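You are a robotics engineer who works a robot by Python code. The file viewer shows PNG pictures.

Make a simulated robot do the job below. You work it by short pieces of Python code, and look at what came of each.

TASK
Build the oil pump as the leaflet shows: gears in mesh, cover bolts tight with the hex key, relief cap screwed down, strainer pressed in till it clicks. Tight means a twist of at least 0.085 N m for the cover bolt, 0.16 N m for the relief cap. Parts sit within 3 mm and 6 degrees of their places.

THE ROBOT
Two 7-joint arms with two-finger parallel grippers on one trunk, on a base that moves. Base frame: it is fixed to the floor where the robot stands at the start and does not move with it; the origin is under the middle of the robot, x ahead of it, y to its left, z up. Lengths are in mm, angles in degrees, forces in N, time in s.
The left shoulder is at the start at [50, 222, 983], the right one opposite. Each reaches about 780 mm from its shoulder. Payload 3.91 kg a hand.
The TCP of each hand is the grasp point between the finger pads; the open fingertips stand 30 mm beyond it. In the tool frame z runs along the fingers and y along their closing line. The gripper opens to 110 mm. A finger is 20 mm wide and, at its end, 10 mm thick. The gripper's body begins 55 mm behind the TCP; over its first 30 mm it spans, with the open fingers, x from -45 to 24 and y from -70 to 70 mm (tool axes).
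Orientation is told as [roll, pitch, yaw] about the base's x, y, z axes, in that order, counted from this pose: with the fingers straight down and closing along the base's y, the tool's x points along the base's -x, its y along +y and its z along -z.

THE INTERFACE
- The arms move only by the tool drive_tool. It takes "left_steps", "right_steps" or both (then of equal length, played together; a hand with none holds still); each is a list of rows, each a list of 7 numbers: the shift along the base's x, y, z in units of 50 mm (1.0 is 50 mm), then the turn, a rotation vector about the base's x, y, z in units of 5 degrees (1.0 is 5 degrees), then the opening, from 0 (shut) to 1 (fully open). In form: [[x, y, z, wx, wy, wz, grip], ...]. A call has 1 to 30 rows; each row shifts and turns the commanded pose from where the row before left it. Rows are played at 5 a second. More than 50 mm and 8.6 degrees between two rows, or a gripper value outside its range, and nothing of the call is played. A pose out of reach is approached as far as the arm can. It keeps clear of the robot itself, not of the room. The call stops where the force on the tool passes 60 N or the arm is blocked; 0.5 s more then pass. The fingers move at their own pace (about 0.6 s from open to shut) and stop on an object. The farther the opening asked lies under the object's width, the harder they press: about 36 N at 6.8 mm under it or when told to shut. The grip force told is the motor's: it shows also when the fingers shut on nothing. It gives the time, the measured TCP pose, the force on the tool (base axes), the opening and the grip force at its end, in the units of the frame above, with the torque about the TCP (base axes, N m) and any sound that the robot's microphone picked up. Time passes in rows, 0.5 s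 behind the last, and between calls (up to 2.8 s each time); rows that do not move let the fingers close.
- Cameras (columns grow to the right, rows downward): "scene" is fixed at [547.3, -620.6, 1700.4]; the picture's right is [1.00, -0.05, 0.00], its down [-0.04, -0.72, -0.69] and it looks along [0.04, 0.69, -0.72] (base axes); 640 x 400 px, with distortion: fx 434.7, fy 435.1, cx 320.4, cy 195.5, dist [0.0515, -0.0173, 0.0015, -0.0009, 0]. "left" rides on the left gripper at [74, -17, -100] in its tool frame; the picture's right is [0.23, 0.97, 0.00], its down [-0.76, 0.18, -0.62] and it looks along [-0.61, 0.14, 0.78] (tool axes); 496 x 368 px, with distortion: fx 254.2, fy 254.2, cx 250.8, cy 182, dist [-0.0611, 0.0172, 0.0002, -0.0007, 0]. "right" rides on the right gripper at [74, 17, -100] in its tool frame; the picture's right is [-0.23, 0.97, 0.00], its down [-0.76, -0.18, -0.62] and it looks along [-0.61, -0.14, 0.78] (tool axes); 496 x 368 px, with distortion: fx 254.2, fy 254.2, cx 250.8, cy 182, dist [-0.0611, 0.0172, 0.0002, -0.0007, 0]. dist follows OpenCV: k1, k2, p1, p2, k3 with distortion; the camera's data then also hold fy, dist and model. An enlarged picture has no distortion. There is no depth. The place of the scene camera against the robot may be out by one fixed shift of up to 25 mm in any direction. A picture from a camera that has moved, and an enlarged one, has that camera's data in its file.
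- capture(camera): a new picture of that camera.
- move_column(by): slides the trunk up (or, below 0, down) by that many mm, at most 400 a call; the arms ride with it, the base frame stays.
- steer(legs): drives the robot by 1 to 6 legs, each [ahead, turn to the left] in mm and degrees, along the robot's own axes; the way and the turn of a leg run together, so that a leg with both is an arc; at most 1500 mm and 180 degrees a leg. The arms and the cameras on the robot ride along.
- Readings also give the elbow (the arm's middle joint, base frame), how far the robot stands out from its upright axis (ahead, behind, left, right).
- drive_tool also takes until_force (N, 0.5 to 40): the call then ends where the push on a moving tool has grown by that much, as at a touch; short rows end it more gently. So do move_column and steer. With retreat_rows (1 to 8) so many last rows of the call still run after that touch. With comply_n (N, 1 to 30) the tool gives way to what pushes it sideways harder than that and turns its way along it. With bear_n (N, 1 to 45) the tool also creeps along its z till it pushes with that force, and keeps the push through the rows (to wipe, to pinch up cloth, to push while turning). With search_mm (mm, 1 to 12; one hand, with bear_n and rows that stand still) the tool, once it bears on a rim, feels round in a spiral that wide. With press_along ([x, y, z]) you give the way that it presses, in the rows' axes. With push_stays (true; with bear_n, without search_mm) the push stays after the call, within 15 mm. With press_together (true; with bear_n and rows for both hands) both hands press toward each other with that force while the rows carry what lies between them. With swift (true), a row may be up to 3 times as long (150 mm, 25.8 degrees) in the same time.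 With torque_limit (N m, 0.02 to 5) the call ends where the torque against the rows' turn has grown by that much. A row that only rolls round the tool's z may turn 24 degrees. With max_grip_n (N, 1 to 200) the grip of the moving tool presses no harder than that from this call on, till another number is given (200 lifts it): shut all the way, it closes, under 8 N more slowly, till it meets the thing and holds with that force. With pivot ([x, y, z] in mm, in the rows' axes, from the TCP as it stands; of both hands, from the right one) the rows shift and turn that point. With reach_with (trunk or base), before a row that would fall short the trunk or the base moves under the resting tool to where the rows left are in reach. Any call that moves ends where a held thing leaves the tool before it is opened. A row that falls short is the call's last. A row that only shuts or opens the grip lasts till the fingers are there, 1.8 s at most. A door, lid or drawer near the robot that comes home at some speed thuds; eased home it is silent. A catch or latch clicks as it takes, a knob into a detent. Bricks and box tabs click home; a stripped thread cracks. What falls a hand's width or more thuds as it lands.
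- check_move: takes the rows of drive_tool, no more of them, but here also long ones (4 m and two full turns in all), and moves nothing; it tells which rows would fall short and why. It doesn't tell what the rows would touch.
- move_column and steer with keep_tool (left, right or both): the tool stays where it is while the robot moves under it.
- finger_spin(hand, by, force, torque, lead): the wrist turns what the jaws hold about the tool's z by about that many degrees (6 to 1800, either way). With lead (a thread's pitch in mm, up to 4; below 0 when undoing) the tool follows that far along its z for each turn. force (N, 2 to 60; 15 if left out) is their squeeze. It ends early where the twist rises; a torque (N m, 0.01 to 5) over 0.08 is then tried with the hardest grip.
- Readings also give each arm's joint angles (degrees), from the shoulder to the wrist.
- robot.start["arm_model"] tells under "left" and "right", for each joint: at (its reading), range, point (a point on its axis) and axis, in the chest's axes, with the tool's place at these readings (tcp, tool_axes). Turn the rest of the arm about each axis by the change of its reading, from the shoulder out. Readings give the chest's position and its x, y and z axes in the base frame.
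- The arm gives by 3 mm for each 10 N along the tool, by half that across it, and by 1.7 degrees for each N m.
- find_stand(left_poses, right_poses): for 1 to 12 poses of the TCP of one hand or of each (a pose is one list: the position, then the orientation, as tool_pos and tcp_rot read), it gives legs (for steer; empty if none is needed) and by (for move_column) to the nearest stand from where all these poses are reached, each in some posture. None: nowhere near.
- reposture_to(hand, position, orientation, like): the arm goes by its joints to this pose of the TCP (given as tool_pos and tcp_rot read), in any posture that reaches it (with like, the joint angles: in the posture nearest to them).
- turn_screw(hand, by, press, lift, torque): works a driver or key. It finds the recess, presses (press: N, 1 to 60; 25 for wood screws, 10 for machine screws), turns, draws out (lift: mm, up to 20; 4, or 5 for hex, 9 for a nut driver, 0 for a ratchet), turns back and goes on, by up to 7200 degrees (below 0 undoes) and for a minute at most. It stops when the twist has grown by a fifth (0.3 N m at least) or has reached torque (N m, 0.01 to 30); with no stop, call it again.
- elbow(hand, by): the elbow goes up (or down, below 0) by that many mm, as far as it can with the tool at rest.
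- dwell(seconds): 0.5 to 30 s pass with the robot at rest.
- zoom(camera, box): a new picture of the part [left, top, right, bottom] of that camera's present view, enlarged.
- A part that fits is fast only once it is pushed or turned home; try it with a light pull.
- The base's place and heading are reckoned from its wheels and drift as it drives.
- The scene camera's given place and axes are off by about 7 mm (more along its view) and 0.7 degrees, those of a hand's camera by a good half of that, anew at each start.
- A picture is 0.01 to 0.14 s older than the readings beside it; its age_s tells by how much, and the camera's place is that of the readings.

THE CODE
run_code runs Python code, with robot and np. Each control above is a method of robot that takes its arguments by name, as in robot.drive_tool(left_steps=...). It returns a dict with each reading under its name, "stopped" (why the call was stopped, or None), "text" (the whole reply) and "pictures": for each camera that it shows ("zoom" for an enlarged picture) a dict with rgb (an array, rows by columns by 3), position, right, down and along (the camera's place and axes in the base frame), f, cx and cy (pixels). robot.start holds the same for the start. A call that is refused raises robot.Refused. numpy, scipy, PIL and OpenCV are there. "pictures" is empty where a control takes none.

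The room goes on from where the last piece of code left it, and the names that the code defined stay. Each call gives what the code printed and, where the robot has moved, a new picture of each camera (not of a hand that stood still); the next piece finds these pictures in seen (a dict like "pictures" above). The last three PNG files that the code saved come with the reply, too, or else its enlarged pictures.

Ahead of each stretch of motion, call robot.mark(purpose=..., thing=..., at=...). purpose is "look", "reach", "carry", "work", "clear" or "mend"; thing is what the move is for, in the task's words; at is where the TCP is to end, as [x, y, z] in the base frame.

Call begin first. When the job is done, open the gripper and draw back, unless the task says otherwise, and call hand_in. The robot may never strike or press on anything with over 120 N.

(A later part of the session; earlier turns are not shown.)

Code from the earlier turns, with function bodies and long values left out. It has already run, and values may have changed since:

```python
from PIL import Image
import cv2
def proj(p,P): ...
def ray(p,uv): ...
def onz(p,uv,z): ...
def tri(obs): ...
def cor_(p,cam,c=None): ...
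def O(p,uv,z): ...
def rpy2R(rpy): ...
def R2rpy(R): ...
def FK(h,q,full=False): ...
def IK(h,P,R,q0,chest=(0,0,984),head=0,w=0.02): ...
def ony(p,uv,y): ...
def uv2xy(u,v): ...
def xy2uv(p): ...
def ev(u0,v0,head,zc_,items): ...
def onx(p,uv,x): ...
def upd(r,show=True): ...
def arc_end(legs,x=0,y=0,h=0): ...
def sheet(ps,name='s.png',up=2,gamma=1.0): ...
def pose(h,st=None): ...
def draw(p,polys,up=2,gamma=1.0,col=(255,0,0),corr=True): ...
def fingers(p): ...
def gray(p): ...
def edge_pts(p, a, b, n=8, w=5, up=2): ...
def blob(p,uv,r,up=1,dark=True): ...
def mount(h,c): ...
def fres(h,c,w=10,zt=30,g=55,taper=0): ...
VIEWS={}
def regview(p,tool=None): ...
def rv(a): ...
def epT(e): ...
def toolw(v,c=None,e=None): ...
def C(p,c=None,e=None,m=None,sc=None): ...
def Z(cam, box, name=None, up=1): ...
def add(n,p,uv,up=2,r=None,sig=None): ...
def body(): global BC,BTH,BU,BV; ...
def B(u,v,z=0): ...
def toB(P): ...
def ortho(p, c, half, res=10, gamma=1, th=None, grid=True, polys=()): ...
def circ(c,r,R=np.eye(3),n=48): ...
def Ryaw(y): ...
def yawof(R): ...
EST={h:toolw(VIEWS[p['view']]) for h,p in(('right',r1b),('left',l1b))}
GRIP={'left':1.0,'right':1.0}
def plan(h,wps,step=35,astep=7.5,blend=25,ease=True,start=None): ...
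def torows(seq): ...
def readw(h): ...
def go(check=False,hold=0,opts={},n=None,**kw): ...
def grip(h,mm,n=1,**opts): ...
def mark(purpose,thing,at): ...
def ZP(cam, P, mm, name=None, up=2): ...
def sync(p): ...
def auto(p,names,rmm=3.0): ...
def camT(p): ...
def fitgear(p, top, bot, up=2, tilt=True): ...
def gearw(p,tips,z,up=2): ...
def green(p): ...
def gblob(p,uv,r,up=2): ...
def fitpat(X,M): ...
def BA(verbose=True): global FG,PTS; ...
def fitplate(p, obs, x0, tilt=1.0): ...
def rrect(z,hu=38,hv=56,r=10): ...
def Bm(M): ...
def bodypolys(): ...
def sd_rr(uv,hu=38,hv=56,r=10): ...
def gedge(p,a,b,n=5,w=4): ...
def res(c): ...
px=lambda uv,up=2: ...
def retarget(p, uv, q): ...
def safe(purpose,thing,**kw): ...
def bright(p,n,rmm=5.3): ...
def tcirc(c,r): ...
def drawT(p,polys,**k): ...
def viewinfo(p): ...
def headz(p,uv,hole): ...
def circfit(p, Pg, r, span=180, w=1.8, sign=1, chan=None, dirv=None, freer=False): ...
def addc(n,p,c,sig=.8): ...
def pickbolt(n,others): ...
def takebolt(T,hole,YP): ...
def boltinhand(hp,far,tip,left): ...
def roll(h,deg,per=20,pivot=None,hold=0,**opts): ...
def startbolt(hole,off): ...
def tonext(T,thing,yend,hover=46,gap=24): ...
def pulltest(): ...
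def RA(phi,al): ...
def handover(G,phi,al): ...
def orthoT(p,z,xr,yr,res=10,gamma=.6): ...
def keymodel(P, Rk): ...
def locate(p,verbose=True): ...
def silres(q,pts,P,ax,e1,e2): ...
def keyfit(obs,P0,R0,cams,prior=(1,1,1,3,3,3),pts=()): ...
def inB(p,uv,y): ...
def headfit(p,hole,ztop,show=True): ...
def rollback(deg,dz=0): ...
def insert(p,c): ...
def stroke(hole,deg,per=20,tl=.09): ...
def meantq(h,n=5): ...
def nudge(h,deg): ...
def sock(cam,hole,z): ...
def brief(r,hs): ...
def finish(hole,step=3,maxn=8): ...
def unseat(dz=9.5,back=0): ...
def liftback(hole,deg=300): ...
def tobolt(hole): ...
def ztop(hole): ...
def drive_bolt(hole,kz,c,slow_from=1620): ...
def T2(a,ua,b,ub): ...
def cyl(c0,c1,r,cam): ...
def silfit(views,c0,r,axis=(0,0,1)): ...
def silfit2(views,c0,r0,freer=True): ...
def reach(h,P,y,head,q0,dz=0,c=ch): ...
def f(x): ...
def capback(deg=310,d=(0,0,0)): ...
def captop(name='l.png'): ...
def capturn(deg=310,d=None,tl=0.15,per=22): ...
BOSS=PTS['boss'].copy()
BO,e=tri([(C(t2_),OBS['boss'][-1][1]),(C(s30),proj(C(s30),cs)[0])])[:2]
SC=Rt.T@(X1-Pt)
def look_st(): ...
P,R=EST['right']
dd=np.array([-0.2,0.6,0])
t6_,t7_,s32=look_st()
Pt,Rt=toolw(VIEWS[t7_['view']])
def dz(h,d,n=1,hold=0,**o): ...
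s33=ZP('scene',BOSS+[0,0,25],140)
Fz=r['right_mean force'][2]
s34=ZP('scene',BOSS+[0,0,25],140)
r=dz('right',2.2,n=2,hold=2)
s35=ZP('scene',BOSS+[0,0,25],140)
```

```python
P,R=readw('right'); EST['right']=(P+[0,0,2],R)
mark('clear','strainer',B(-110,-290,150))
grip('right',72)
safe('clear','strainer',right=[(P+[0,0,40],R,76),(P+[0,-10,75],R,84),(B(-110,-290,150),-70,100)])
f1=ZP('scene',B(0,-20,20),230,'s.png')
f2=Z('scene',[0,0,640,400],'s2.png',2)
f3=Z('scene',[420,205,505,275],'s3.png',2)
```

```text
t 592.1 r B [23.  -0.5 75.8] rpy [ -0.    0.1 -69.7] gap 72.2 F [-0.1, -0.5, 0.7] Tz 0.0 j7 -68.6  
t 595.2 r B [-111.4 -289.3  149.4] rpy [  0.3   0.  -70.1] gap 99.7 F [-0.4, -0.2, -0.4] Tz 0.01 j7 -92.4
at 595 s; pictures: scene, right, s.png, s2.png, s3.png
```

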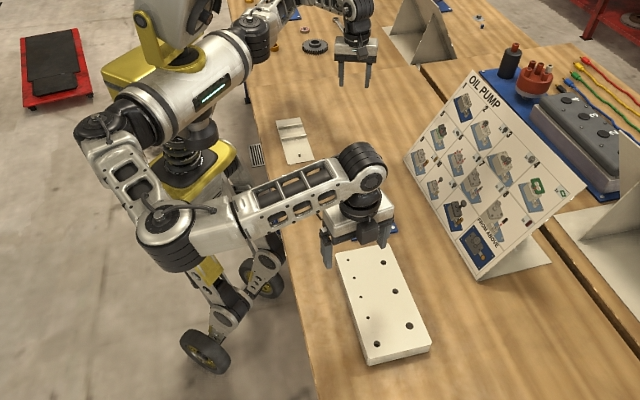

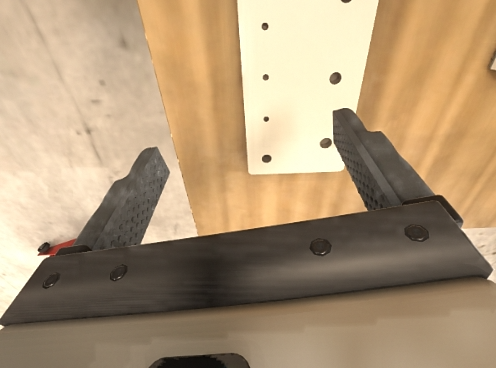

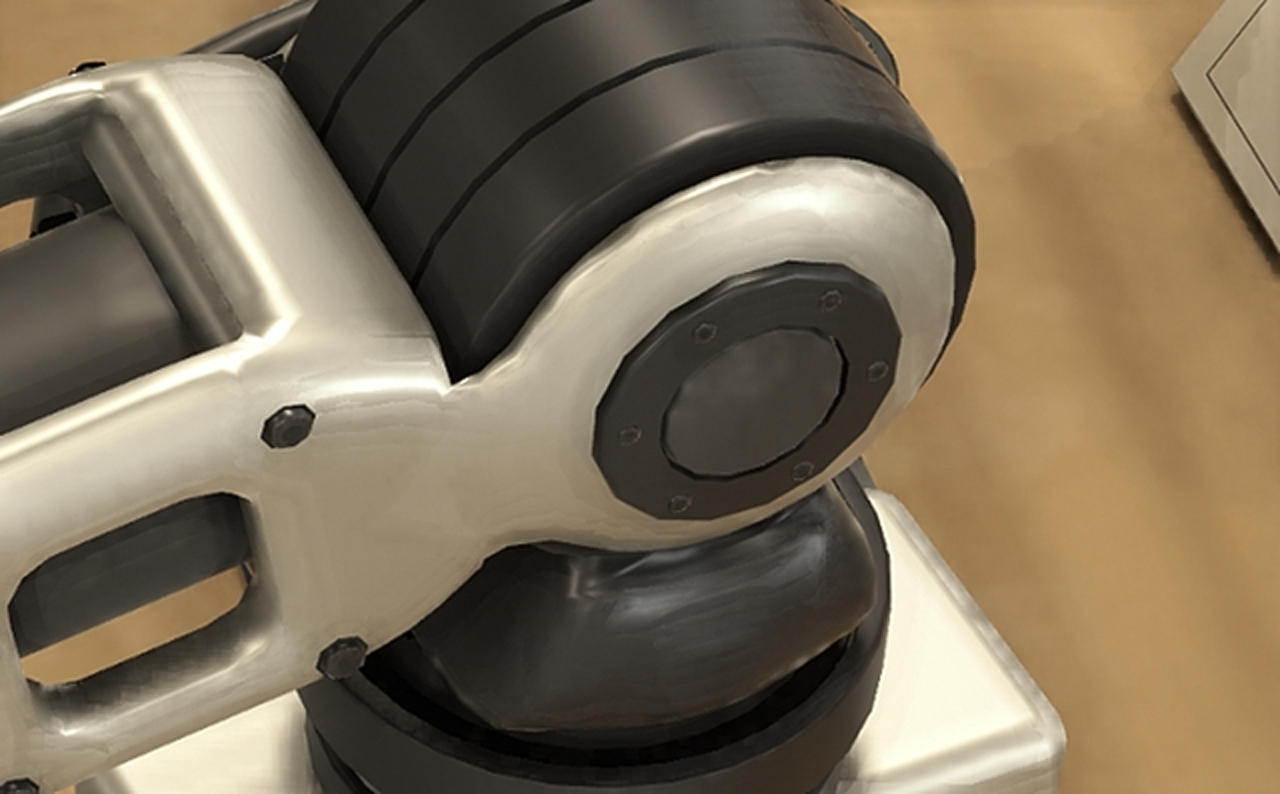

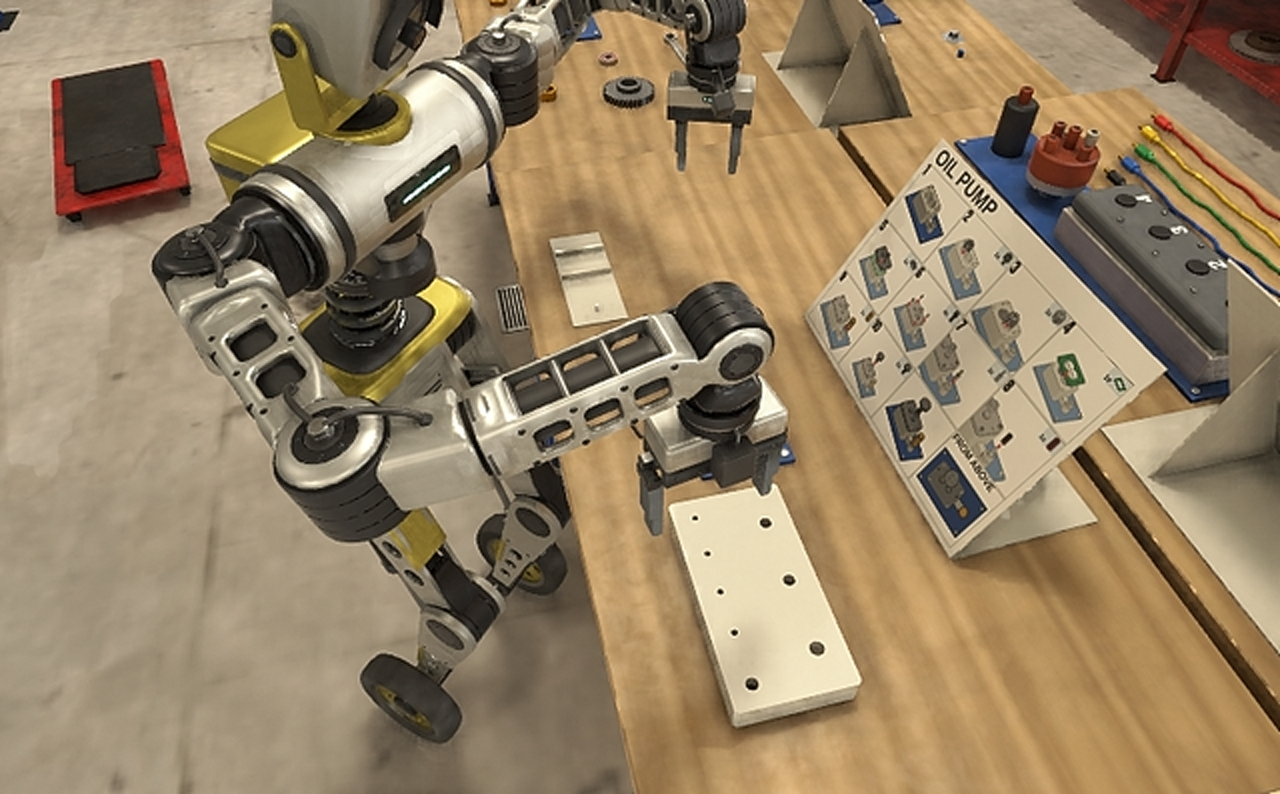

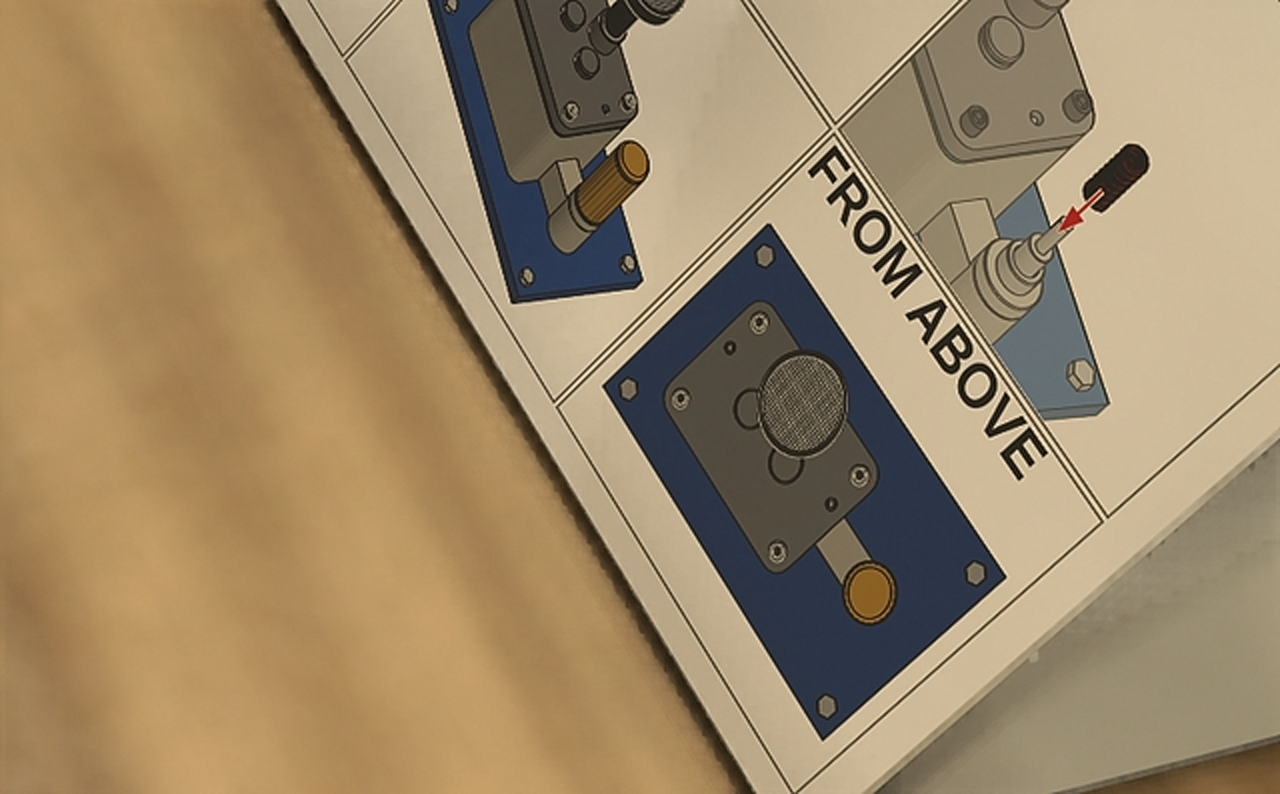

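```python
safe('clear','oil pump',right=[(B(-150,-440,130),-75,100)])
f1=ZP('scene',B(-30,-10,15),260,'s.png')
f2=Z('scene',[0,0,640,400],'s2.png',2)
st=robot.start['pictures']['scene']['rgb']; Image.fromarray(cv2.resize(st,None,fx=2,fy=2,interpolation=cv2.INTER_CUBIC)).save('s0.png')
```

```text
t 596.8 r B [-149.9 -439.5  129.8] rpy [  0.   0. -75.] gap 99.7 F [0.1, -0.8, 0.8] Tz 0.0 j7 -117.5
at 597 s; pictures: scene, right, s.png, s2.png, s0.png
```

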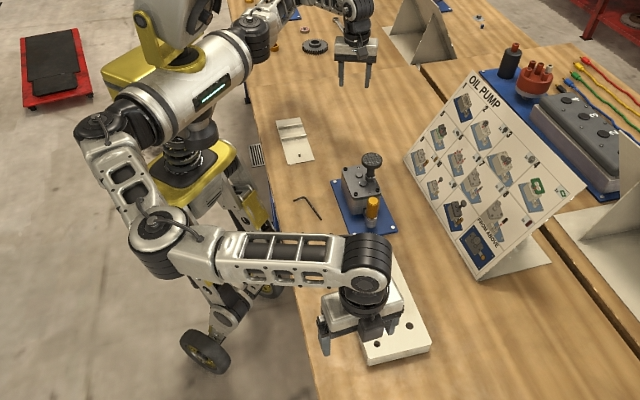

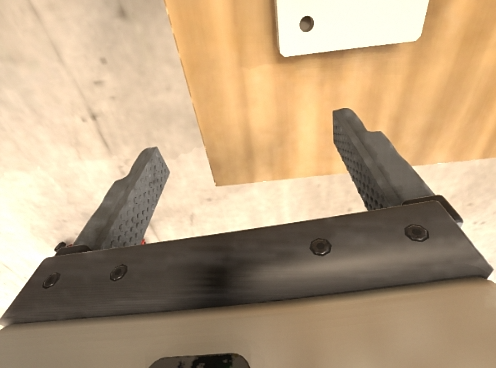

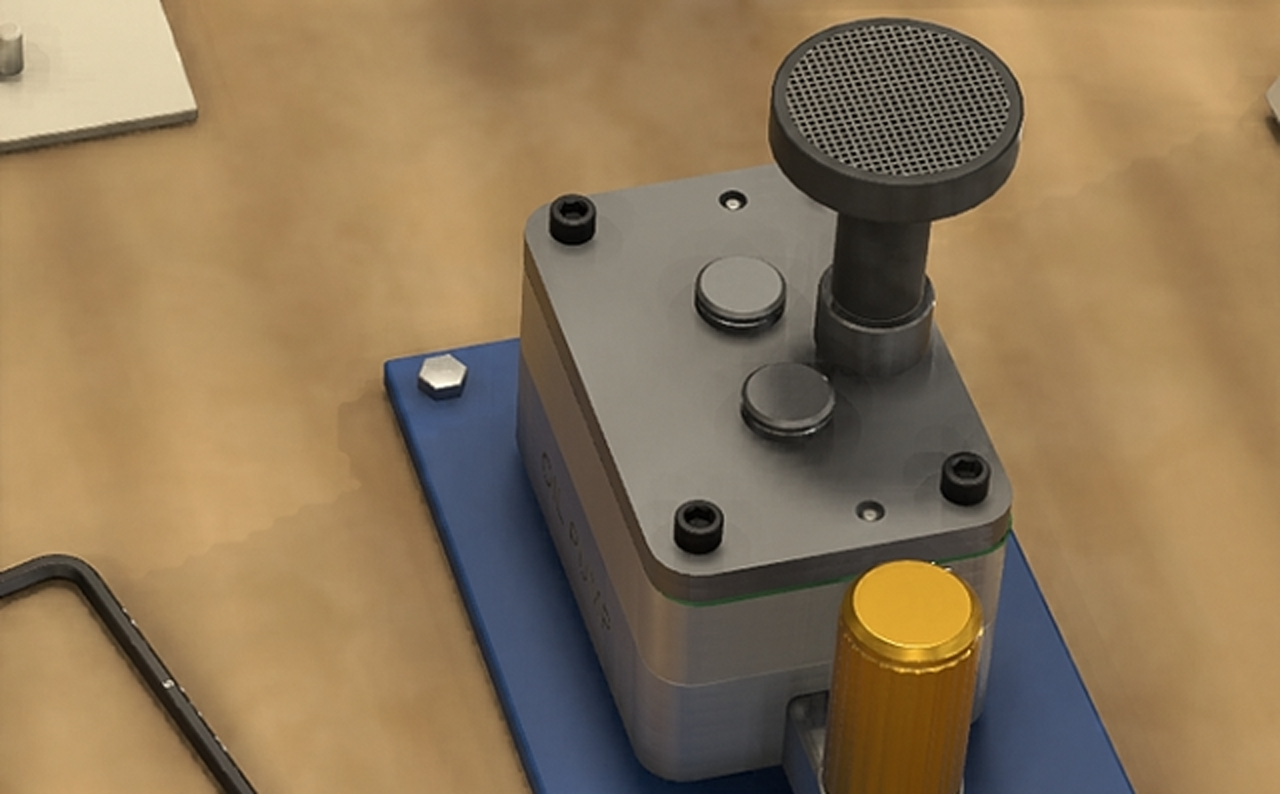

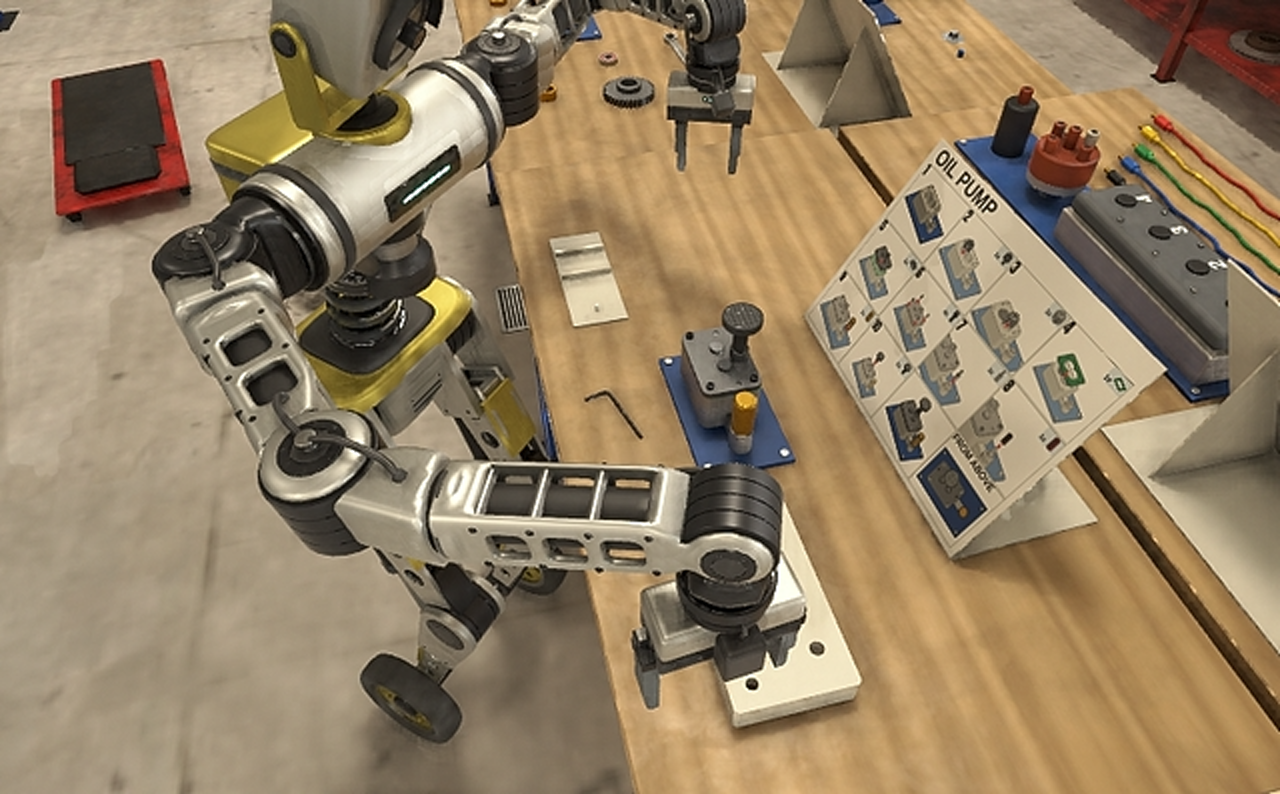

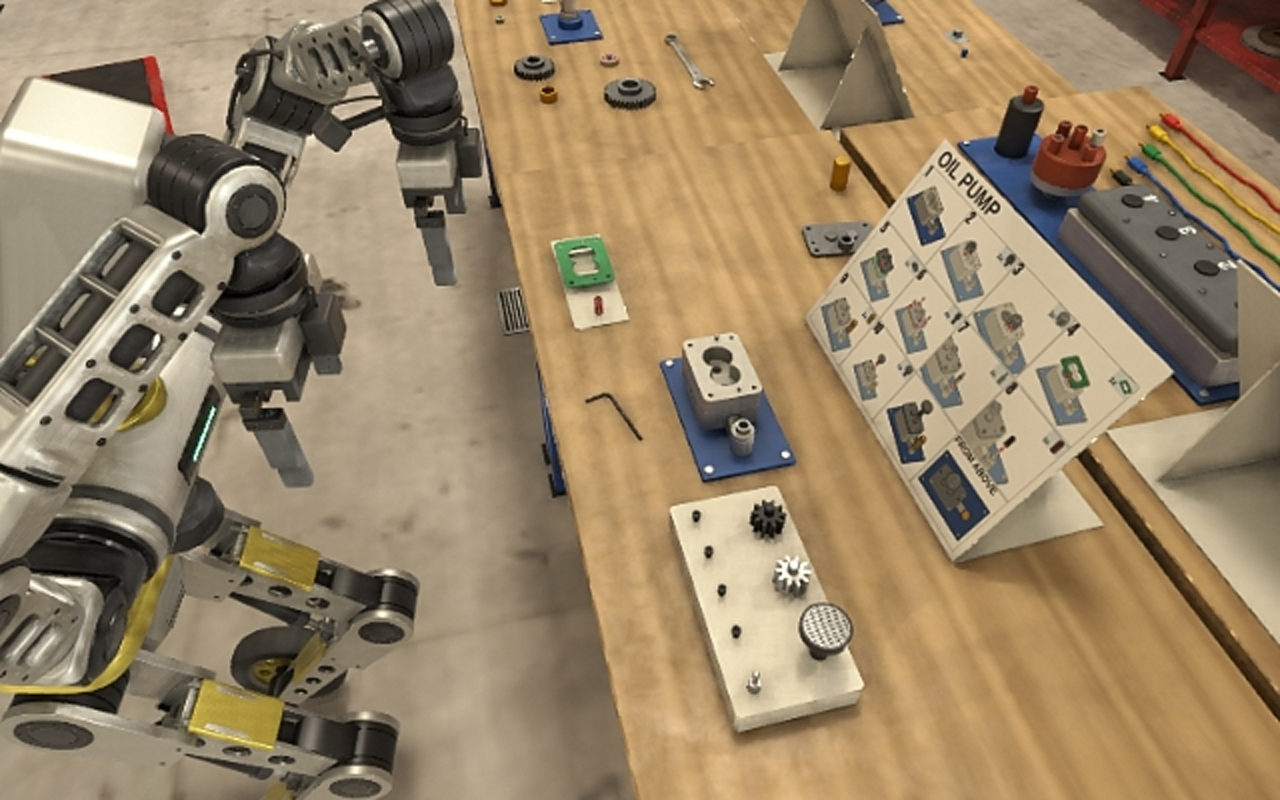

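Request:
hand_in()

```text
Handed in.
```

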